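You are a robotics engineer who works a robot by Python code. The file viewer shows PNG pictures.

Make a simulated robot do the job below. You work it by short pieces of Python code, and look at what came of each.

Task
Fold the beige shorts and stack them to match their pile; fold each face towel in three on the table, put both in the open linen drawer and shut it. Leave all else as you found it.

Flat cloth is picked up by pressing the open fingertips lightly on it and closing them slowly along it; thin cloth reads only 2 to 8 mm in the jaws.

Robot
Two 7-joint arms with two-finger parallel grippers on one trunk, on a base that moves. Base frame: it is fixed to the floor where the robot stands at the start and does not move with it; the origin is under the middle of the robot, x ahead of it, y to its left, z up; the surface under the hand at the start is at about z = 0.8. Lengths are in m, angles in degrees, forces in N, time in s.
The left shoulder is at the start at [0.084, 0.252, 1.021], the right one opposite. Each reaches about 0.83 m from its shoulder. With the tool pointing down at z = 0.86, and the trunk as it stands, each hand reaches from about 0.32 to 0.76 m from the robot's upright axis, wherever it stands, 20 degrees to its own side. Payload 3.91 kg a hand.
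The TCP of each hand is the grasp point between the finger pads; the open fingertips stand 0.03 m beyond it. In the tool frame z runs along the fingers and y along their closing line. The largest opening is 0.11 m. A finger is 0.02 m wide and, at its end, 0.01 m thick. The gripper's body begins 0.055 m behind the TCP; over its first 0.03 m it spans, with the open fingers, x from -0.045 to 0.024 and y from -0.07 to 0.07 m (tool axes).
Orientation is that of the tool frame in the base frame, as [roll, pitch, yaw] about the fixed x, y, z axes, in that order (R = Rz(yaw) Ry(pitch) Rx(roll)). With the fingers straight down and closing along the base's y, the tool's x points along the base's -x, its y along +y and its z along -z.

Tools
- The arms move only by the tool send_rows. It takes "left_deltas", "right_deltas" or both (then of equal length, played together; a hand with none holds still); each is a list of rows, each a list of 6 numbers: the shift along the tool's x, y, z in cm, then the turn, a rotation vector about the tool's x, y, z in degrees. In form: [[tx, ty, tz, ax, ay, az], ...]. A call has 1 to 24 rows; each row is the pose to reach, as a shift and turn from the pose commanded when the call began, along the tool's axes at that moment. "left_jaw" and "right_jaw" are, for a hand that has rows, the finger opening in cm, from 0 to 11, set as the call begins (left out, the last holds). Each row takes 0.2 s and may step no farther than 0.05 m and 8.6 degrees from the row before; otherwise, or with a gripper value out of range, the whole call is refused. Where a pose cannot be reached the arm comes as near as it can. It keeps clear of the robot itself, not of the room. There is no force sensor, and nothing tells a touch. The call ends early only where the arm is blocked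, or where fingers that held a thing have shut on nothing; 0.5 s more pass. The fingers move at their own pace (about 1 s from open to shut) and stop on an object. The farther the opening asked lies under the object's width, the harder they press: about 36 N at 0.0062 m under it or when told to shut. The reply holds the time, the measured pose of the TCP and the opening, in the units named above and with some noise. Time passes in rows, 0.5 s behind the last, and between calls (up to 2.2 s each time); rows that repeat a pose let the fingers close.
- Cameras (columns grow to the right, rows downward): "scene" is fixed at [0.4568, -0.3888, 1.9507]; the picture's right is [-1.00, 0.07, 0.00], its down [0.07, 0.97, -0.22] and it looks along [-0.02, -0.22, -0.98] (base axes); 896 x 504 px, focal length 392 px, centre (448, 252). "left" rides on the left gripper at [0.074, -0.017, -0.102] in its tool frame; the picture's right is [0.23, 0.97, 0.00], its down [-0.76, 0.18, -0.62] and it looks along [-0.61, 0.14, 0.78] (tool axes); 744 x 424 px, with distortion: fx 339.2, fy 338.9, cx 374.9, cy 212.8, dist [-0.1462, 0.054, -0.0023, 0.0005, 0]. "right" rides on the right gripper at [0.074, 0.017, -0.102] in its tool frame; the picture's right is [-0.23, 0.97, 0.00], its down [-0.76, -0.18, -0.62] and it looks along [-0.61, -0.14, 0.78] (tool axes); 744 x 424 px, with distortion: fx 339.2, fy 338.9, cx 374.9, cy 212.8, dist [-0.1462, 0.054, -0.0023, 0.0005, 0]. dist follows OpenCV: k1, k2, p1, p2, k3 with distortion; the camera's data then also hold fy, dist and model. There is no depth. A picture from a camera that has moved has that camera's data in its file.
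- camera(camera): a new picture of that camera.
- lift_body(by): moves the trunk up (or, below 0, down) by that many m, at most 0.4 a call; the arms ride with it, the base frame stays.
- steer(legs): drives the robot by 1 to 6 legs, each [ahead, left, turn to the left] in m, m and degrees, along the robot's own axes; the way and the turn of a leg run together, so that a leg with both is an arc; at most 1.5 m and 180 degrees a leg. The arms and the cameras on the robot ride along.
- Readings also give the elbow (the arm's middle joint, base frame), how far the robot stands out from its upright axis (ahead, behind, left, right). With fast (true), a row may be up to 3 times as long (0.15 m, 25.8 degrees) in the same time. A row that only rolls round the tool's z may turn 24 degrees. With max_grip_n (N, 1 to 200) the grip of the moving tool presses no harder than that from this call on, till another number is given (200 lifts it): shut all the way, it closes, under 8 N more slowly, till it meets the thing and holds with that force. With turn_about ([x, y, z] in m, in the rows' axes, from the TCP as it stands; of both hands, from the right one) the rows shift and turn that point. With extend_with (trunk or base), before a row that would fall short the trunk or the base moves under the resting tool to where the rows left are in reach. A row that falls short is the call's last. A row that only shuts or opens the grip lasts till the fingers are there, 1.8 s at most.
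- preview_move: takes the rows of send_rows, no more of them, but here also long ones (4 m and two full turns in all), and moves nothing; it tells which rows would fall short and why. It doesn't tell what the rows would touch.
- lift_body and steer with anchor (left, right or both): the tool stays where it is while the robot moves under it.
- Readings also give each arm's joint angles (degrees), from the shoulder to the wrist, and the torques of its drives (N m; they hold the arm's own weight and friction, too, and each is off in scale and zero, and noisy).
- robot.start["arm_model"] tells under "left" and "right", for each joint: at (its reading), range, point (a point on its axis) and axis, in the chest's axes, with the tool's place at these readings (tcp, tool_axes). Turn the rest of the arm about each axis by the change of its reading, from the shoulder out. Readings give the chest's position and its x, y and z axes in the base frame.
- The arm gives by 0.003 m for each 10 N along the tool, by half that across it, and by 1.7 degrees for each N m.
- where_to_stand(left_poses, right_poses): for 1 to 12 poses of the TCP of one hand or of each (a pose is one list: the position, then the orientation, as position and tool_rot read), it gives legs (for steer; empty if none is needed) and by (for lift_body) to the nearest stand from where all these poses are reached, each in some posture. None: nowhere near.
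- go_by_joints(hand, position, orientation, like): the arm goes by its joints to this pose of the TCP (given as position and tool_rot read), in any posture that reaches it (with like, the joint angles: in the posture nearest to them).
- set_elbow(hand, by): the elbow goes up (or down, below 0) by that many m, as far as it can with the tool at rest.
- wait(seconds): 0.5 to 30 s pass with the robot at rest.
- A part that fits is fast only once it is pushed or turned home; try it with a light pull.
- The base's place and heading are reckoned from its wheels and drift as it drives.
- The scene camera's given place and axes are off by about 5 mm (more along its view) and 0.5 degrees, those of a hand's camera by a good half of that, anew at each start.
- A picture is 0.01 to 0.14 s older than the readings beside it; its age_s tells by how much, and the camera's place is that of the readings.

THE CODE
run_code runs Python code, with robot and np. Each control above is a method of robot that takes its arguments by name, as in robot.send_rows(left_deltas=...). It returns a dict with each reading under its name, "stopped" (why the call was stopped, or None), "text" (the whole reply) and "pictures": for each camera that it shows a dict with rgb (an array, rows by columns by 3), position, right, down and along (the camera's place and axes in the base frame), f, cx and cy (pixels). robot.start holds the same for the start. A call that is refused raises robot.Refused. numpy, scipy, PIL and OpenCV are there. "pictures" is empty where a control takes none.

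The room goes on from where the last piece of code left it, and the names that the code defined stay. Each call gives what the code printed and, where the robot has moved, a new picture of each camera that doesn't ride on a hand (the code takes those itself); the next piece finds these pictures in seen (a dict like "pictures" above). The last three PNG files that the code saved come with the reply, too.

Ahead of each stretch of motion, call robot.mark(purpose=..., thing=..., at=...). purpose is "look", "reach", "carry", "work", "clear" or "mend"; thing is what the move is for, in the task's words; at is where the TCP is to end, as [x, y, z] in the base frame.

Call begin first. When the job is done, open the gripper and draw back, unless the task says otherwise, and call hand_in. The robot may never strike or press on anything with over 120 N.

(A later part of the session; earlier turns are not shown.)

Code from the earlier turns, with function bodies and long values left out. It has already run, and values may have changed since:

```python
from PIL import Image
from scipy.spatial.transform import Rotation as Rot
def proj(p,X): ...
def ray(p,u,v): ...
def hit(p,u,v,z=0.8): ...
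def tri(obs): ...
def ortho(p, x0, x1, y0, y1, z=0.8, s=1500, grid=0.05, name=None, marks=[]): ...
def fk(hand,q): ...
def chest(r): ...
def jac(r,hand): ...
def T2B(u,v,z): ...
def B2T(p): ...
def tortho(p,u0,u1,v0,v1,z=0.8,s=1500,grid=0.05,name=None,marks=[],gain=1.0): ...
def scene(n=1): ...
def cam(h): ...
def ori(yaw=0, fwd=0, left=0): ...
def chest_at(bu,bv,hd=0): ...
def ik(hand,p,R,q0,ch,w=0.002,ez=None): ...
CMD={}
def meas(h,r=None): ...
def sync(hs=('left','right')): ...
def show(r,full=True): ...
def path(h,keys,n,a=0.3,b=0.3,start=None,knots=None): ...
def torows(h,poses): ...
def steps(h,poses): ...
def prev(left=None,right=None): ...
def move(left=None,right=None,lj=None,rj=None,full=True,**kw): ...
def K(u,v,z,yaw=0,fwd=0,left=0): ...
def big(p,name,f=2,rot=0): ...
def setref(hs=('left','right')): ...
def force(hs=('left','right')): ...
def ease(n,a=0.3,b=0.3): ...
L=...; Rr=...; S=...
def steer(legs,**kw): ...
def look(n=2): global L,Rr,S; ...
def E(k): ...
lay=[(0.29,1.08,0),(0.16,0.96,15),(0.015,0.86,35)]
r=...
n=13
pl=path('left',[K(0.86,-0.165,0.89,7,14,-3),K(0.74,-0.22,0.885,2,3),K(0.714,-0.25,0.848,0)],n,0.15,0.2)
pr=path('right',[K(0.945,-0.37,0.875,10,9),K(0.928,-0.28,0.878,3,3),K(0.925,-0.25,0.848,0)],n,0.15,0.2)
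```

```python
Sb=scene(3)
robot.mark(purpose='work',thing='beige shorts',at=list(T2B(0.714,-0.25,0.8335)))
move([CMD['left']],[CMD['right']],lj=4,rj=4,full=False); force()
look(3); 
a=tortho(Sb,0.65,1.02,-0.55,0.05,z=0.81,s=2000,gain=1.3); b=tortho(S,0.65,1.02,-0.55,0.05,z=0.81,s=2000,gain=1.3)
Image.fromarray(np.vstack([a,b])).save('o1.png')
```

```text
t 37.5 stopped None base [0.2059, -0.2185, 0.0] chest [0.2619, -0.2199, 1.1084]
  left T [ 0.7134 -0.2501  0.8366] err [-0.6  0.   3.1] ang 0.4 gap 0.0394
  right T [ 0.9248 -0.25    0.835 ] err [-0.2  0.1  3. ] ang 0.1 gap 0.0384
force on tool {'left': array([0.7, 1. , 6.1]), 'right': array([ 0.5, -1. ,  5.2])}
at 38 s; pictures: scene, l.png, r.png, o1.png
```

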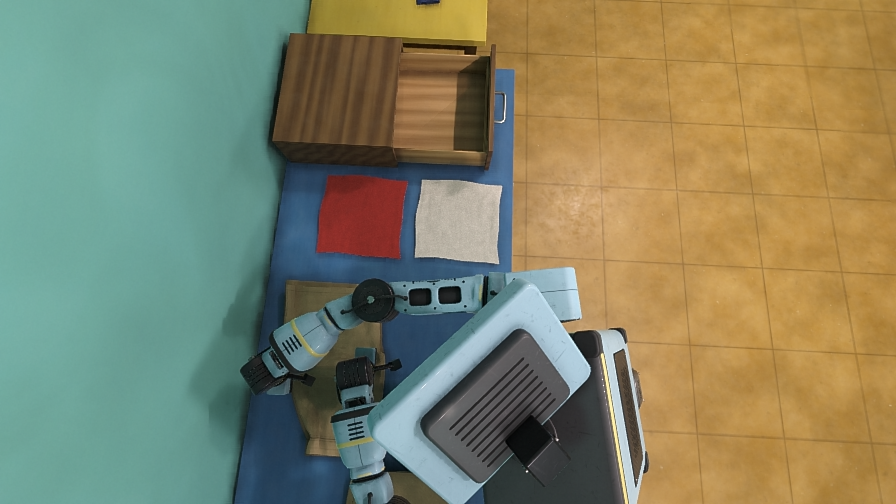

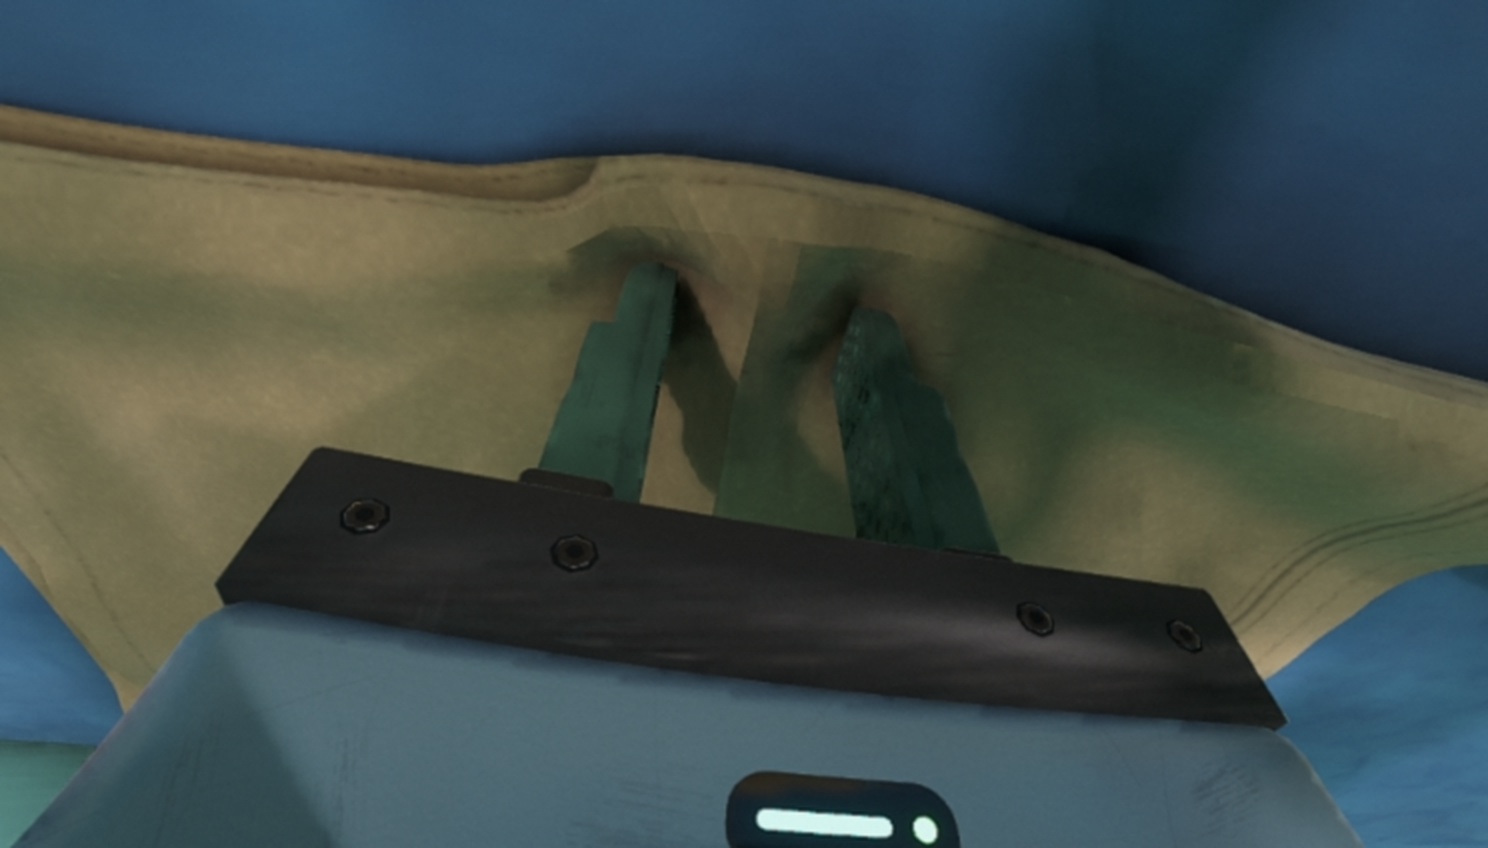

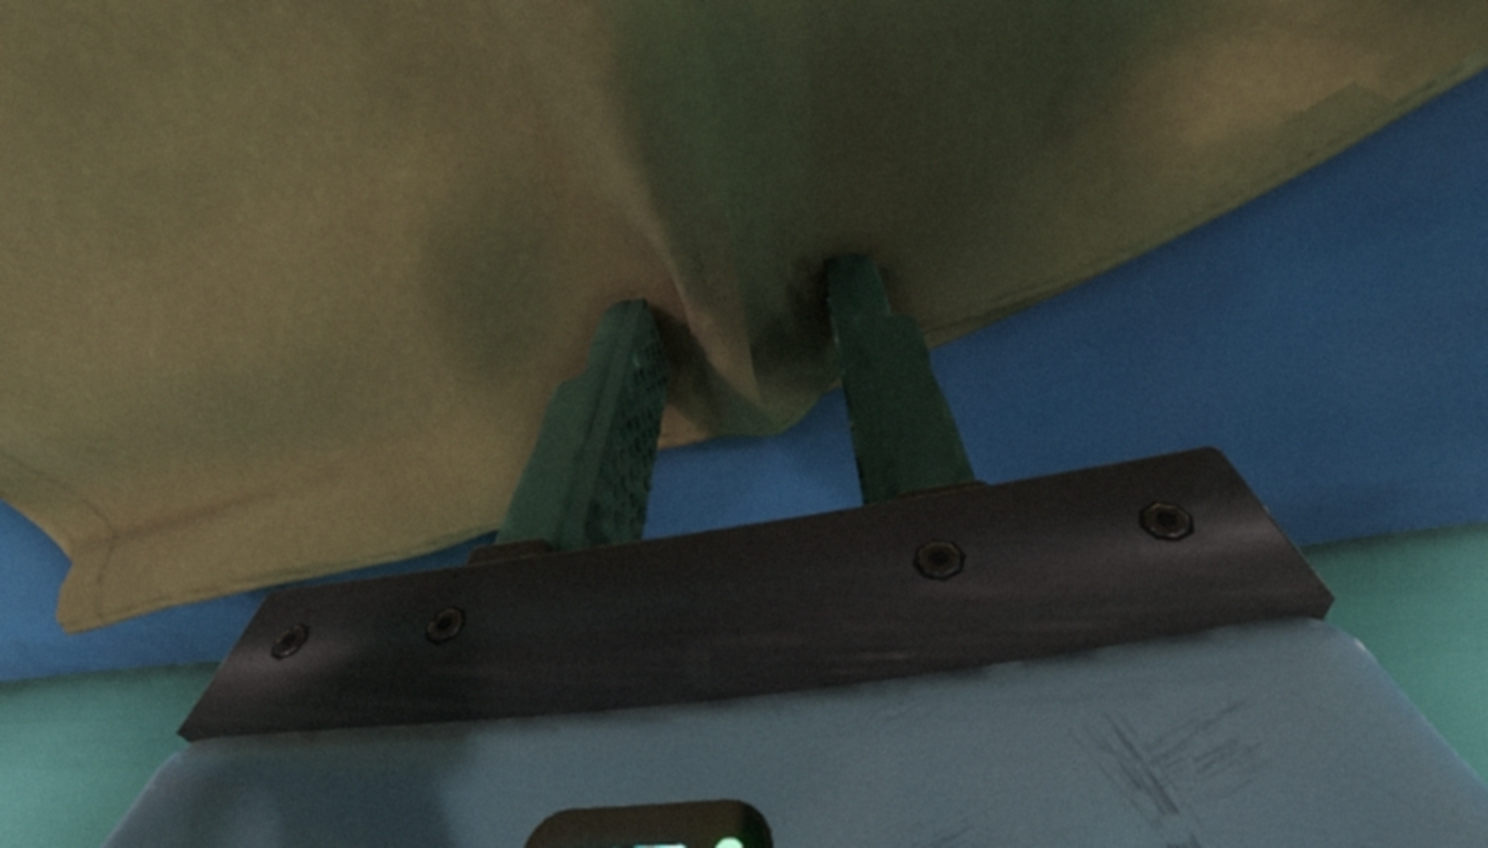

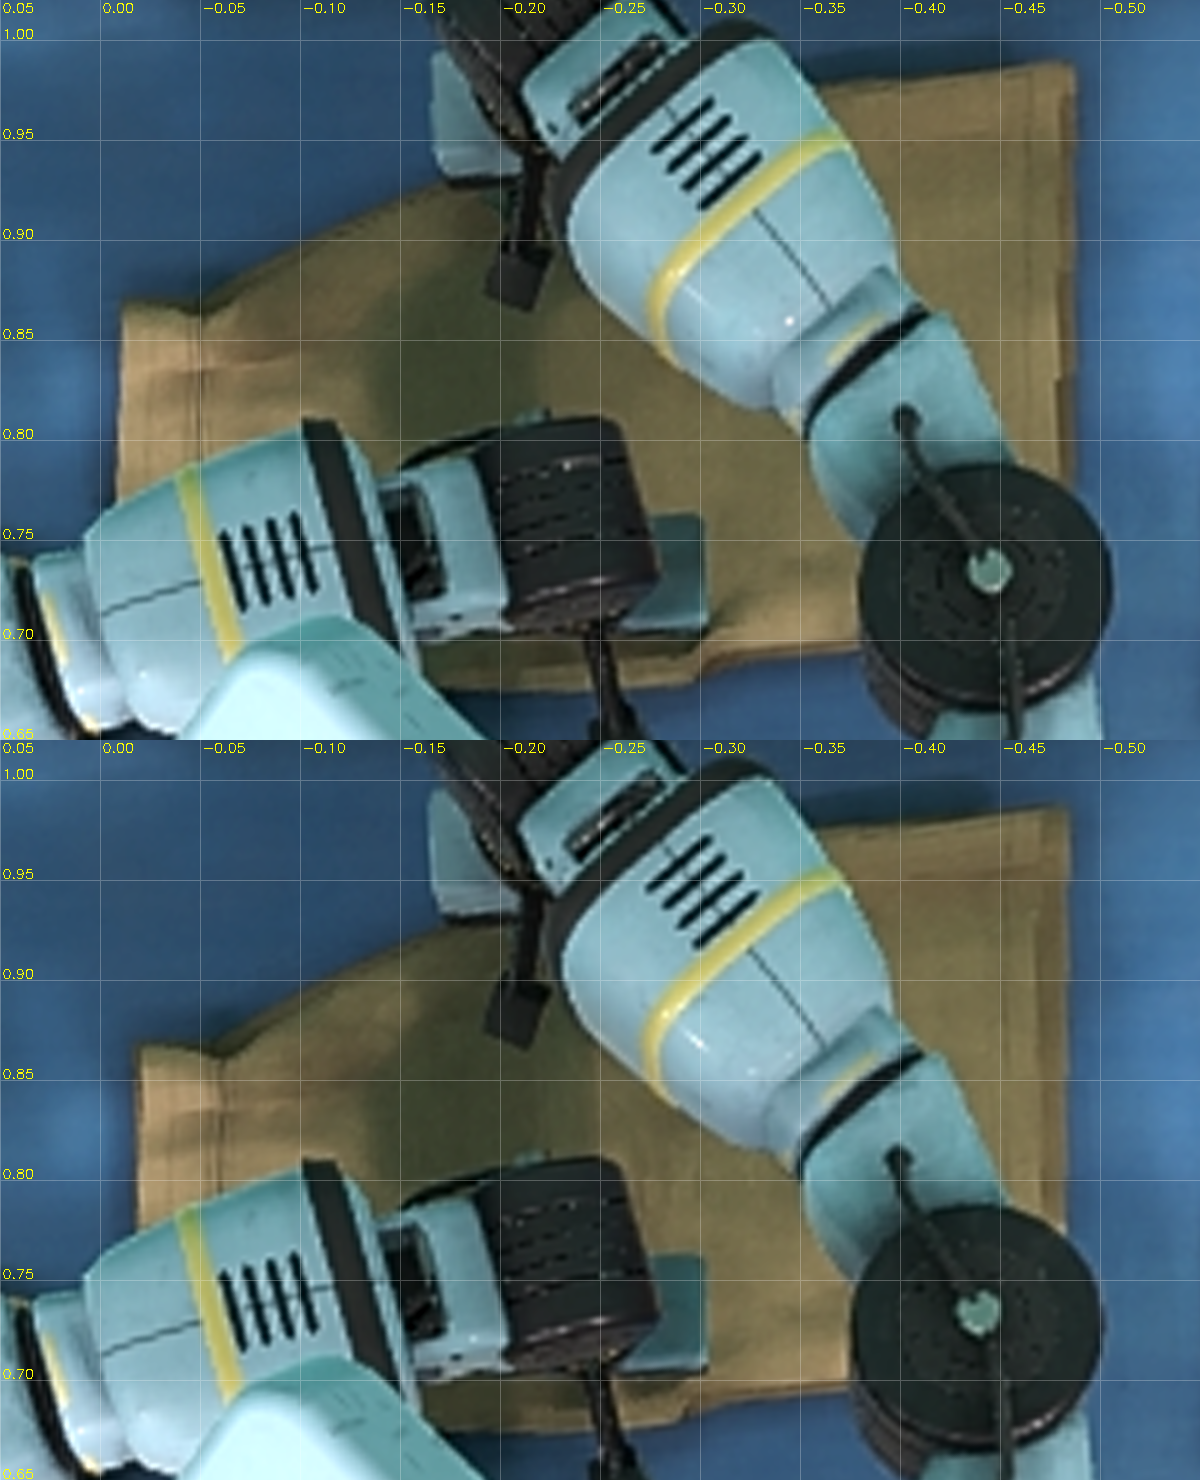

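```python
Sb=S
move([CMD['left']],[CMD['right']],lj=0,rj=0,full=False,max_grip_n=30); force()
look(3); 
a=tortho(Sb,0.65,1.02,-0.55,0.05,z=0.81,s=2000,gain=1.3); b=tortho(S,0.65,1.02,-0.55,0.05,z=0.81,s=2000,gain=1.3)
Image.fromarray(np.vstack([a,b])).save('o1.png')
```

```text
t 39.2 stopped None base [0.2059, -0.2184, 0.0] chest [0.2619, -0.2199, 1.1083]
  left T [ 0.7144 -0.2499  0.8368] err [0.4 0.  3.3] ang 0.2 gap 0.0048
  right T [ 0.9242 -0.2494  0.8355] err [-0.8  0.7  3.5] ang 0.1 gap 0.0037
force on tool {'left': array([1.3, 0.7, 5.4]), 'right': array([-2.5,  0.3,  5.6])}
at 39 s; pictures: scene, l.png, r.png, o1.png
```

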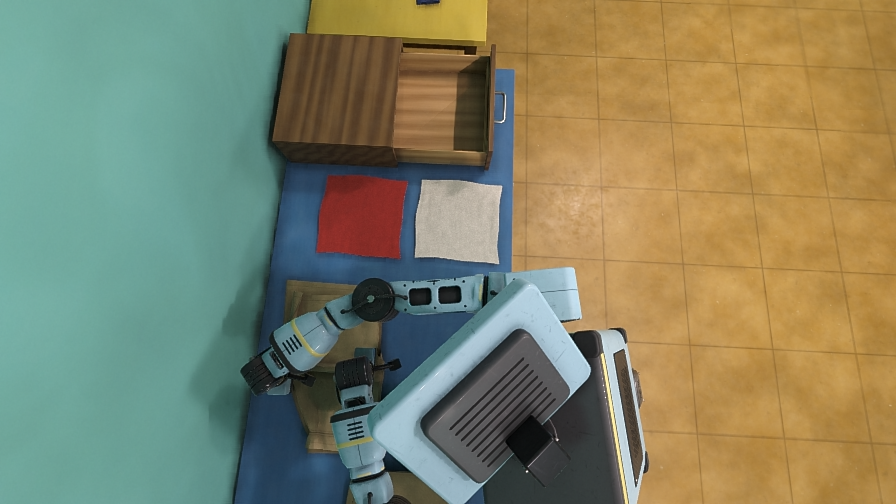

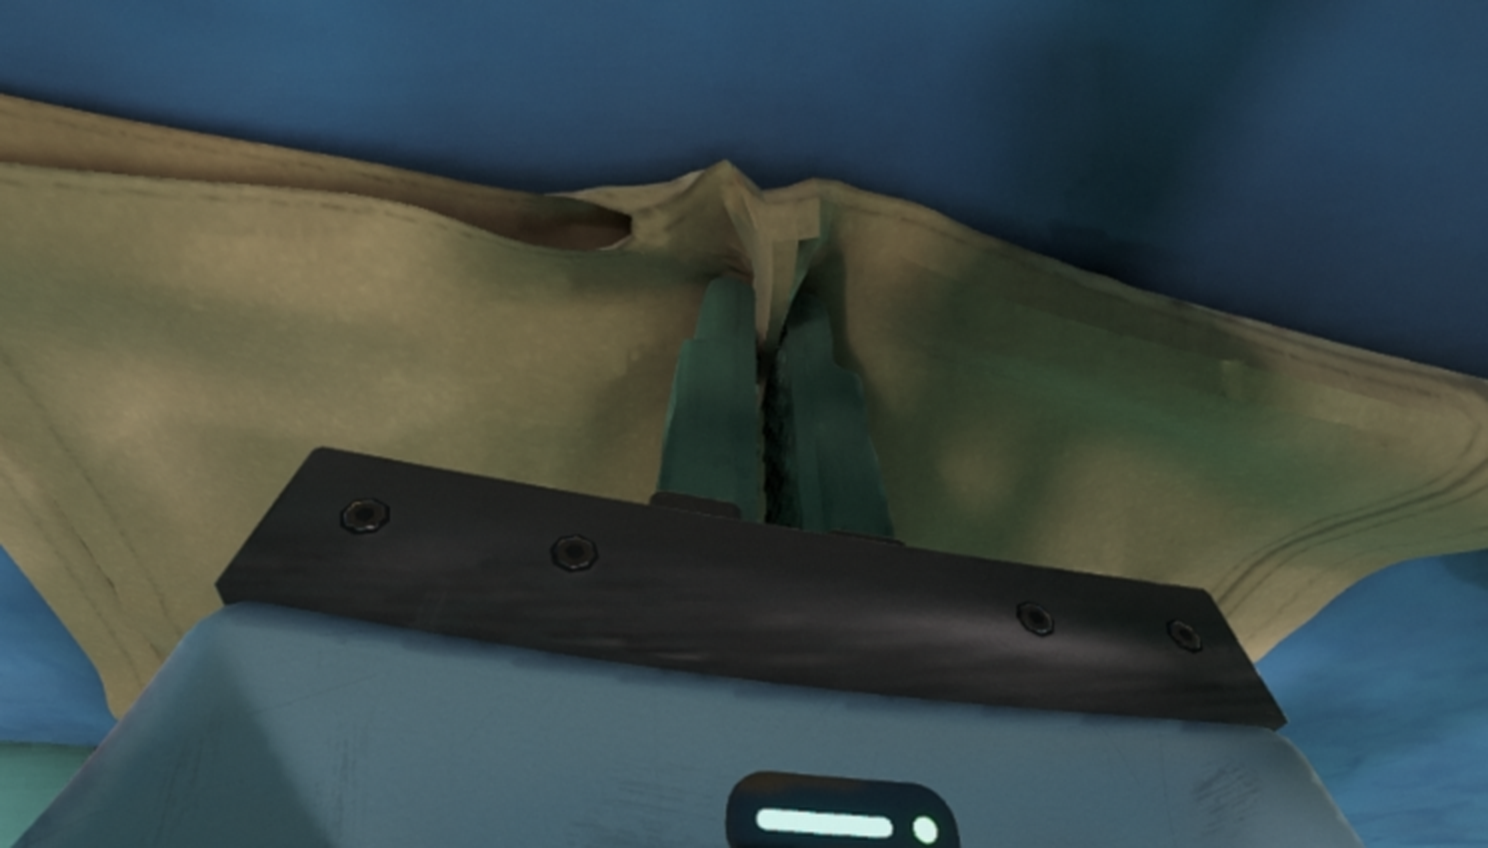

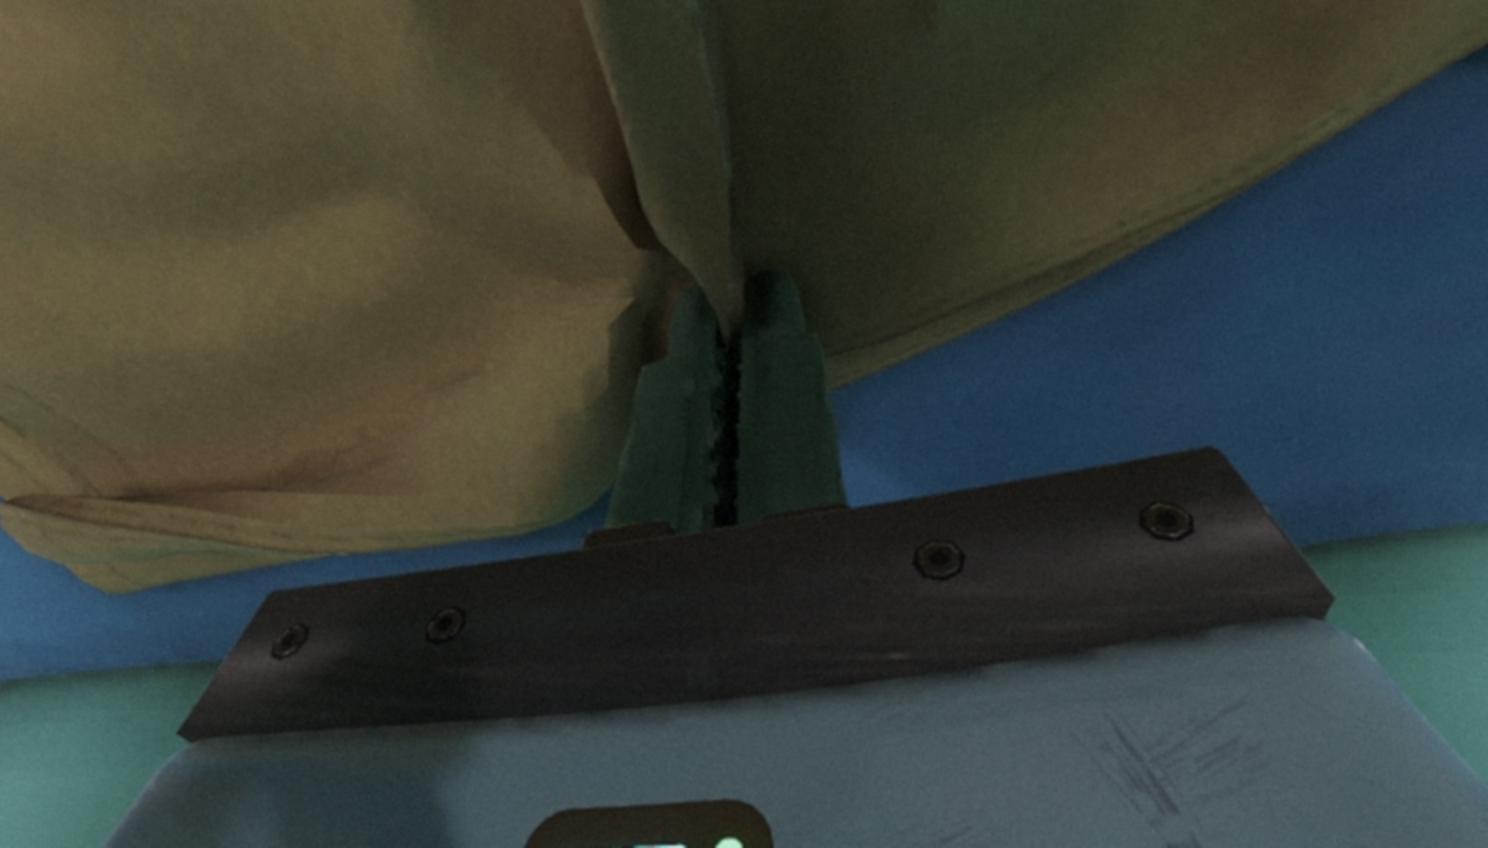

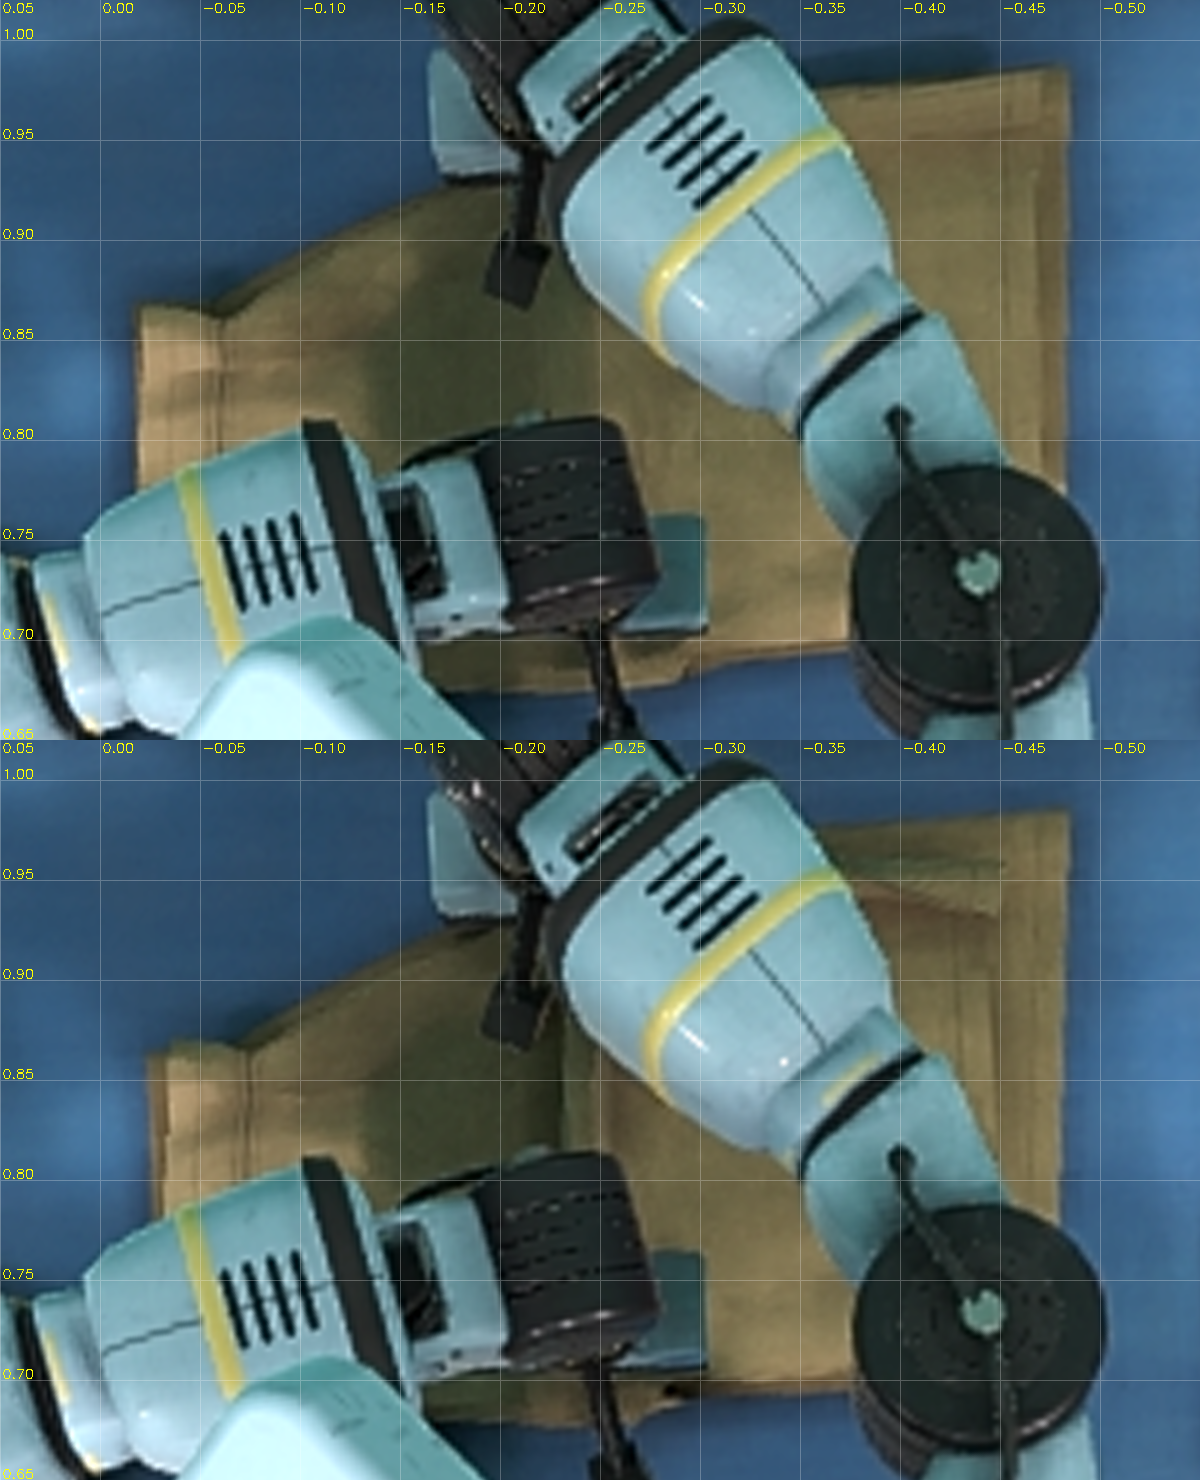

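```python
robot.mark(purpose='mend',thing='beige shorts',at=list(T2B(0.714,-0.25,0.8335)))
move([CMD['left']],[CMD['right']],lj=3.5,rj=3.5,full=False)
move([CMD['left']],[CMD['right']],lj=6.8,rj=6.8,full=False)
look(3); 
tortho(S,0.65,1.02,-0.55,0.05,z=0.81,s=2400,gain=1.3,name='o1.png');
```

```text
t 40.0 stopped None base [0.2059, -0.2185, 0.0] chest [0.262, -0.2201, 1.1083]
  left T [ 0.7135 -0.2503  0.8365] err [-0.5 -0.3  3. ] ang 0.4 gap 0.0343
  right T [ 0.9252 -0.2505  0.8351] err [ 0.1 -0.5  3.1] ang 0.2 gap 0.0343
t 40.8 stopped None base [0.2059, -0.2185, 0.0] chest [0.2619, -0.22, 1.1084]
  left T [ 0.7132 -0.2506  0.8365] err [-0.8 -0.5  3. ] ang 0.4 gap 0.0666
  right T [ 0.9253 -0.2506  0.8351] err [ 0.2 -0.6  3.1] ang 0.4 gap 0.0677
at 41 s; pictures: scene, l.png, r.png, o1.png
```

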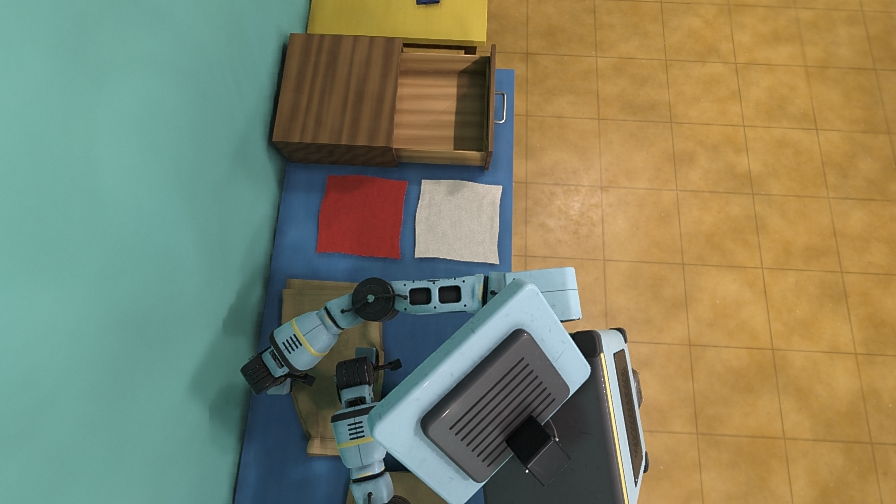

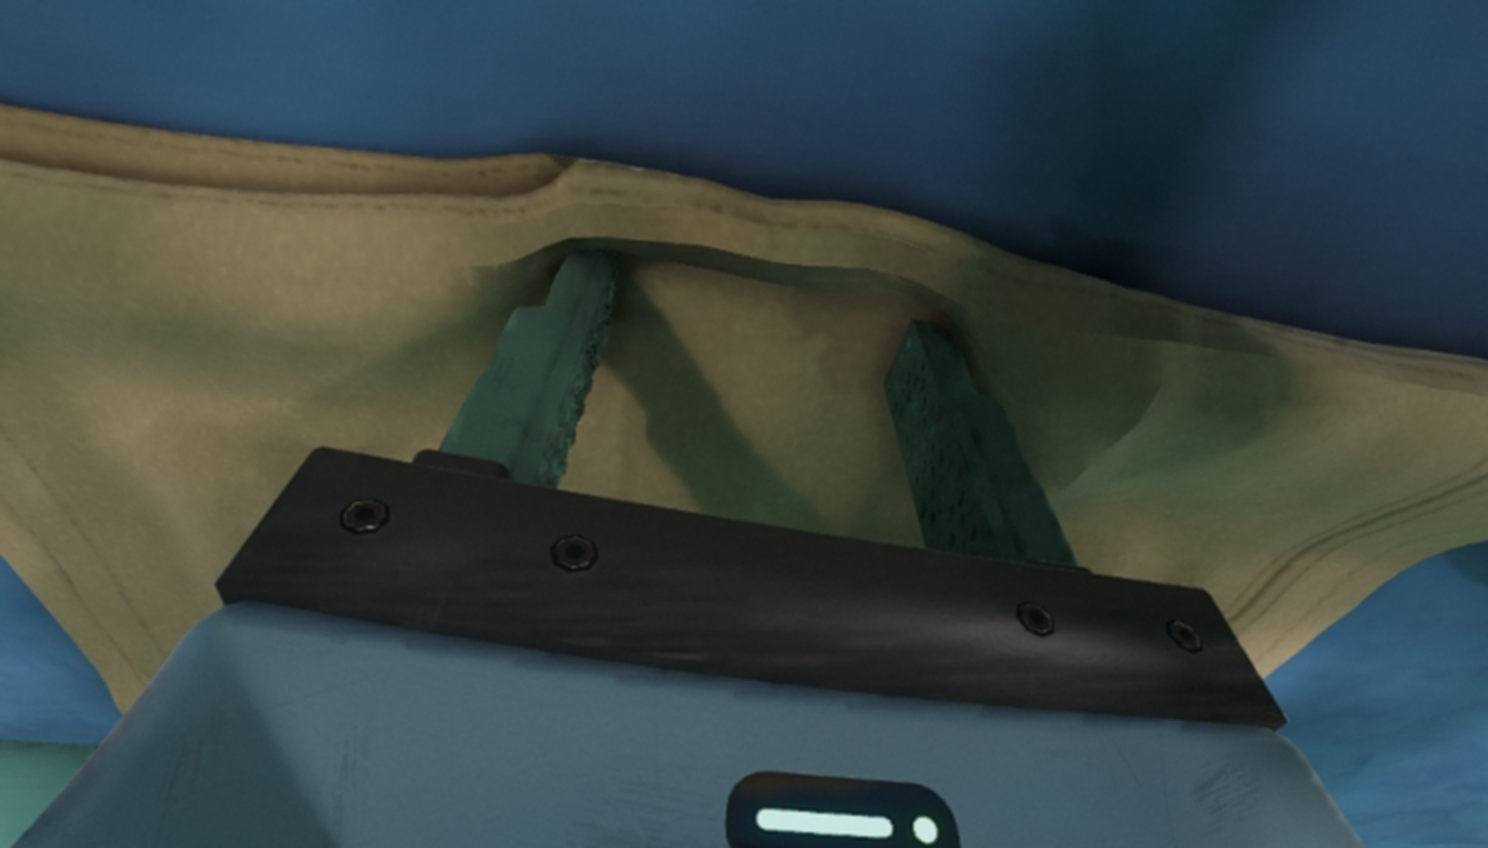

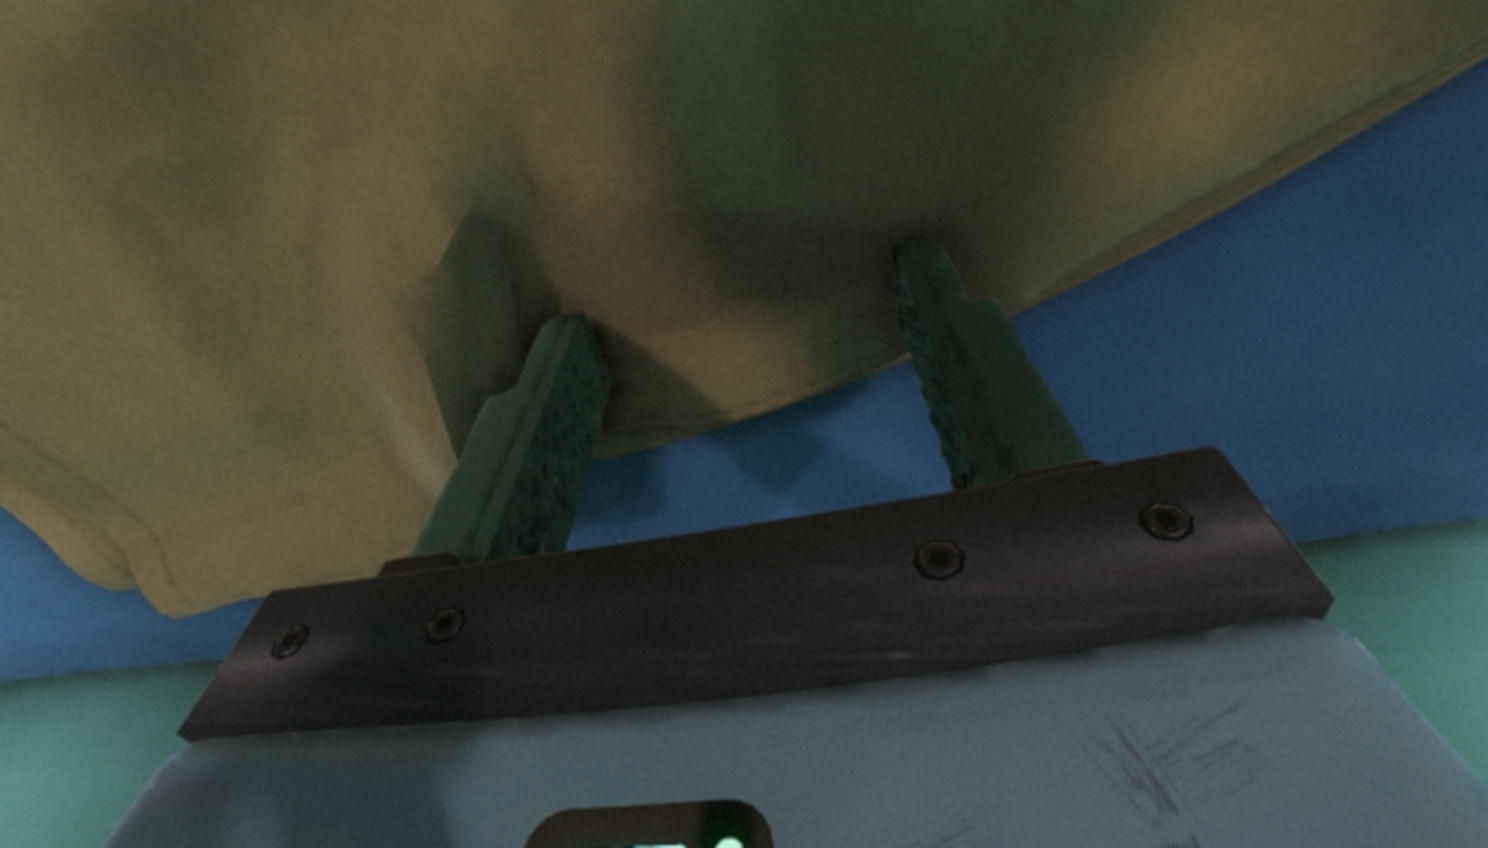

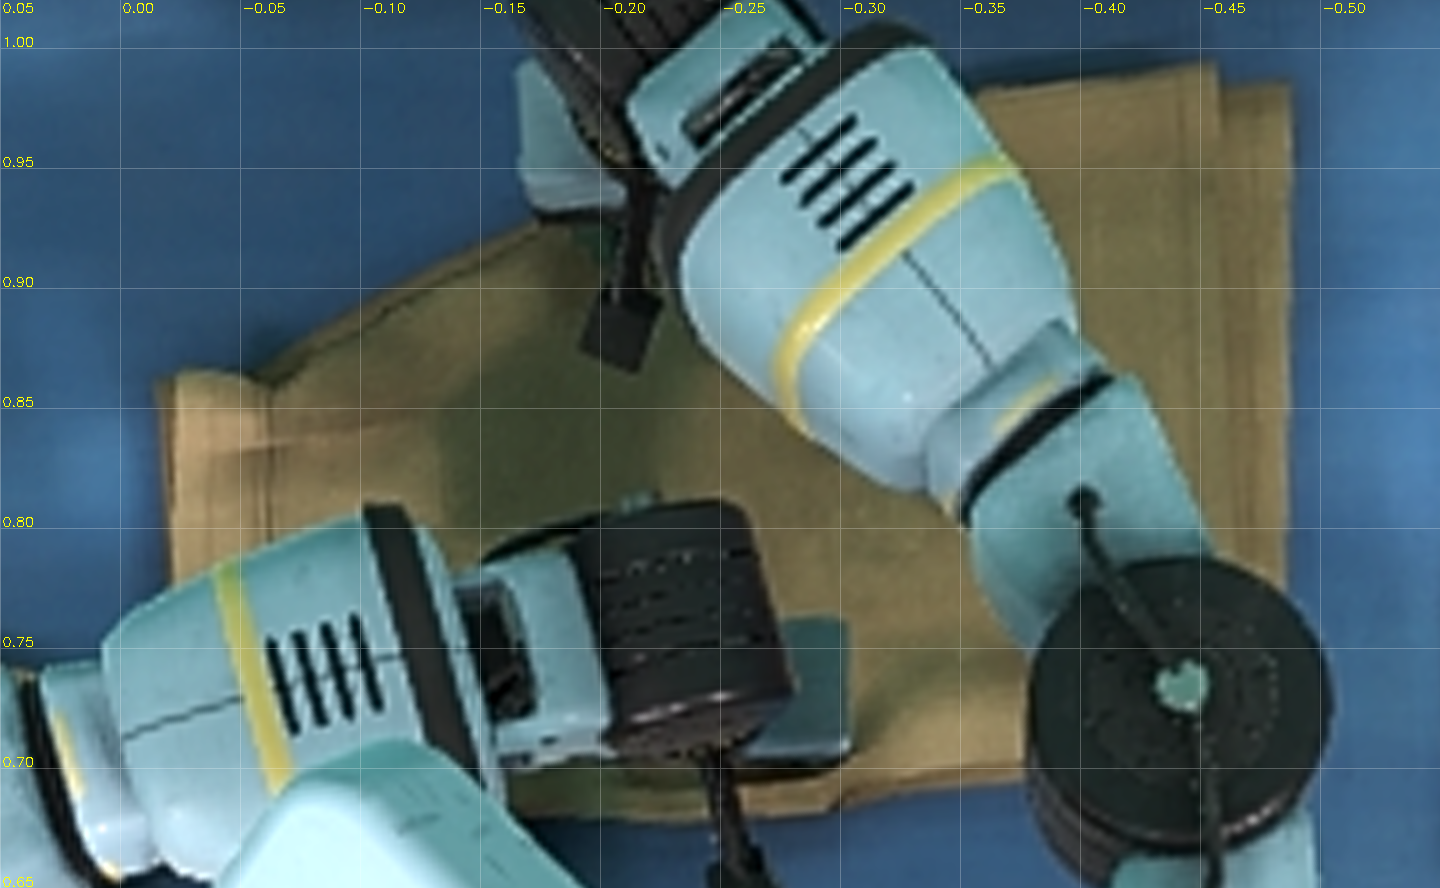

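```python
Ls=[K(0.698,-0.228,0.834,-90,6),K(0.714,-0.228,0.834,-90,11)]
Rs=[K(0.936,-0.228,0.833,90,-5),K(0.92,-0.228,0.833,90,-11)]
print(robot.where_to_stand(left_poses=[E(k) for k in Ls],right_poses=[E(k) for k in Rs])['text'])
prev([K(0.7,-0.24,0.88,-45,3)]+Ls,[K(0.92,-0.24,0.88,45,0)]+Rs)
for b in [(0.231,-0.191,0),(0.255,-0.191,0),(0.255,-0.16,0),(0.24,-0.22,8),(0.25,-0.2,6)]:
    print(b)
    for h,ks,q in (('left',Ls,np.array([114,-5,-93,80,86,-84,-10.])),('right',Rs,np.array([114,10,-92,45,86,-84,-50.]))):
        for k in ks:
            q,e,el=ik(h,*k,q,chest_at(*b)); print('   ',h,q.round(0),round(e,2),B2T(el).round(2))
tortho(Rr,0.84,1.0,-0.4,-0.1,z=0.806,s=4000,gain=1.8,name='o2.png',grid=0.02);tortho(L,0.62,0.78,-0.4,-0.1,z=0.806,s=4000,gain=1.5,name='o3.png',grid=0.02);
```

```text
legs: None
by: None
left max step [ 0.05  45.095]
right max step [ 0.051 45.263]
right hand would fall short: row 2, 3 (row 2: the arm is stretched; short by 0.011 m and 10.0 degrees; the last pose is in reach with the trunk moved by -0.1 m; with extend_with the robot looks for a place from which the rows are in reach)
(0.231, -0.191, 0)
    left [115.  -2. -97.  86.  79. -82.  -8.] 0.0 [0.6  0.07 1.06]
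    left [116.  -2. -98.  86.  75. -80.  -7.] 0.0 [0.6  0.07 1.07]
    right [113.  -6. -89.  11.  89. -87. -66.] 1.14 [ 0.65 -0.33  1.06]
    right [113.  -6. -89.  11.  91. -92. -66.] 1.46 [ 0.65 -0.33  1.06]
(0.255, -0.191, 0)
    left [115.  -1. -97.  92.  78. -83.  -3.] 0.0 [0.63 0.07 1.06]
    left [116.  -1. -98.  92.  74. -81.  -2.] 0.0 [0.63 0.07 1.07]
    right [113.   3. -90.  30.  90. -88. -55.] 0.0 [ 0.68 -0.38  1.06]
    right [113.   1. -89.  26.  92. -93. -58.] 0.0 [ 0.68 -0.37  1.05]
(0.255, -0.16, 0)
    left [115.  -6. -97.  86.  79. -83.  -4.] 0.0 [0.63 0.07 1.06]
    left [116.  -6. -98.  86.  75. -81.  -3.] 0.0 [0.63 0.07 1.07]
    right [113.   9. -90.  38.  90. -88. -54.] 0.0 [ 0.69 -0.39  1.06]
    right [113.   8. -89.  35.  92. -93. -55.] 0.0 [ 0.69 -0.38  1.05]
(0.24, -0.22, 8)
    left [115.  -7. -97.  84.  80. -82. -13.] 0.0 [0.57 0.06 1.06]
    left [115.  -7. -98.  84.  75. -79. -12.] 0.0 [0.58 0.06 1.07]
    right [113.  14. -90.  41.  90. -88. -48.] 0.0 [ 0.71 -0.41  1.06]
    right [113.  13. -89.  38.  93. -92. -50.] 0.0 [ 0.7  -0.4   1.05]
(0.25, -0.2, 6)
    left [115.  -7. -97.  85.  79. -82. -10.] 0.0 [0.59 0.07 1.06]
    left [115.  -7. -98.  85.  75. -80.  -8.] 0.0 [0.59 0.07 1.07]
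    right [113.  16. -90.  45.  90. -88. -47.] 0.0 [ 0.71 -0.41  1.06]
    right [113.  15. -89.  43.  93. -92. -49.] 0.0 [ 0.71 -0.41  1.05]
at 41 s; pictures: scene, o2.png, o3.png
```

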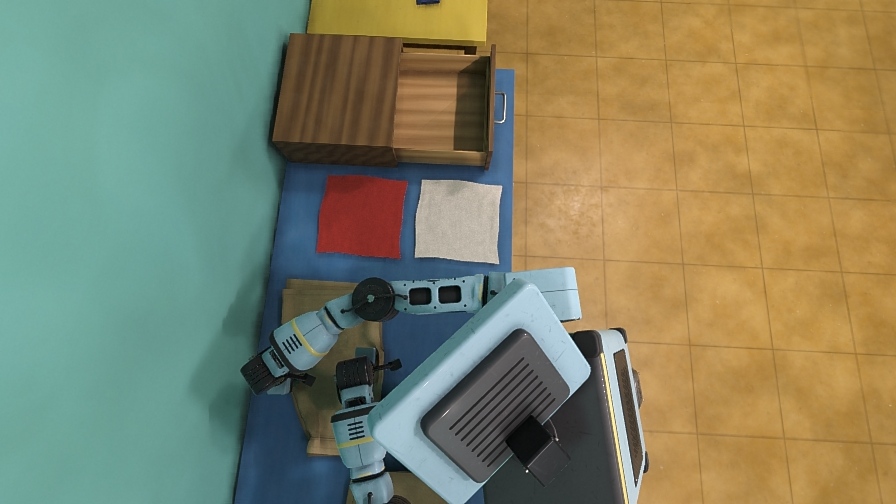

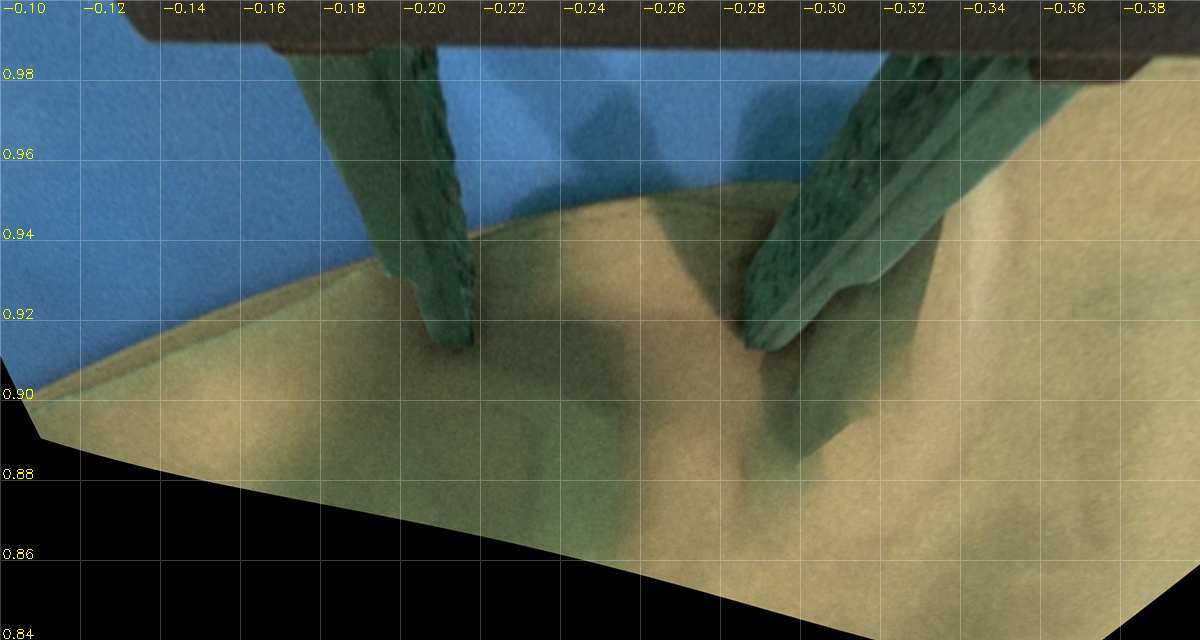

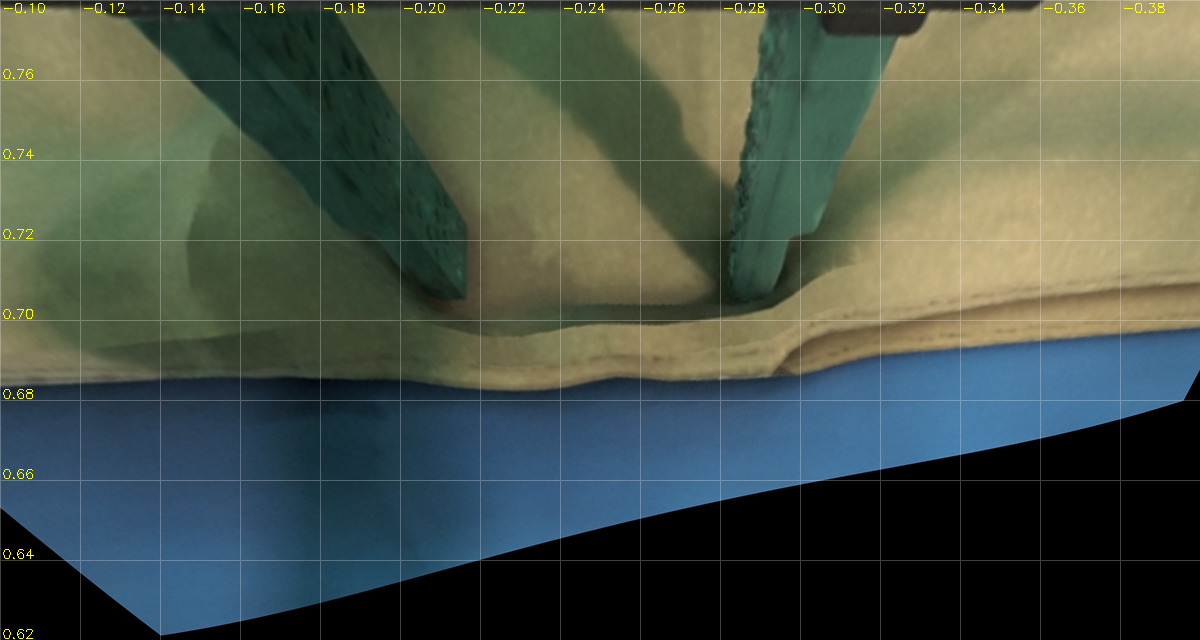

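```python
robot.mark(purpose='mend',thing='beige shorts',at=list(T2B(0.697,-0.228,0.834)))
n=15
pl=path('left',[K(0.713,-0.25,0.862,-6,0),K(0.703,-0.236,0.876,-50,3),K(0.696,-0.228,0.866,-90,6)],n,0.1,0.15,knots=[0,0.17,0.58,1])
pr=path('right',[K(0.924,-0.25,0.862,6,0),K(0.922,-0.24,0.876,50,0),K(0.924,-0.232,0.866,90,0)],n,0.1,0.15,knots=[0,0.17,0.58,1])
if prev(pl,pr):
    move(pl,pr,full=False)
    steer([[0.02,0.0,5]],anchor='both')
    look(2); tortho(Rr,0.8,1.05,-0.36,-0.05,z=0.804,s=3500,gain=1.8,name='o2.png',grid=0.02)
```

```text
left max step [0.014 8.195]
right max step [0.015 8.177]
every row is in reach
t 44.3 stopped None base [0.2059, -0.2185, 0.0] chest [0.2626, -0.2201, 1.1089]
  left T [ 0.6957 -0.2275  0.8668] err [-0.2  0.5  0.8] ang 0.1 gap 0.0677
  right T [ 0.9242 -0.2315  0.8662] err [0.3 0.5 0.2] ang 0.2 gap 0.0683
t 45.9 stopped None base [0.2284, -0.2204, 5.1] chest [0.2817, -0.2149, 1.1075]
  left T [ 0.6947 -0.2286  0.8662] err [0. 0. 0.] ang 0.0 gap 0.0677
     q [119.5, -7.4, -96.8, 87.1, 83.8, -82.4, -6.8] tau [15.47, -0.93, 8.22, 0.44, -0.12, -0.18, -0.04] el [0.6  0.07 1.09]
  right T [ 0.923  -0.2324  0.8662] err [0. 0. 0.] ang 0.0 gap 0.0683
     q [116.3, 22.9, -90.9, 62.0, 88.2, -86.5, -38.7] tau [21.32, 0.58, 6.71, -0.05, 0.1, -0.08, 0.04] el [ 0.71 -0.45  1.08]
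at 46 s; pictures: scene, l.png, r.png, o2.png
```

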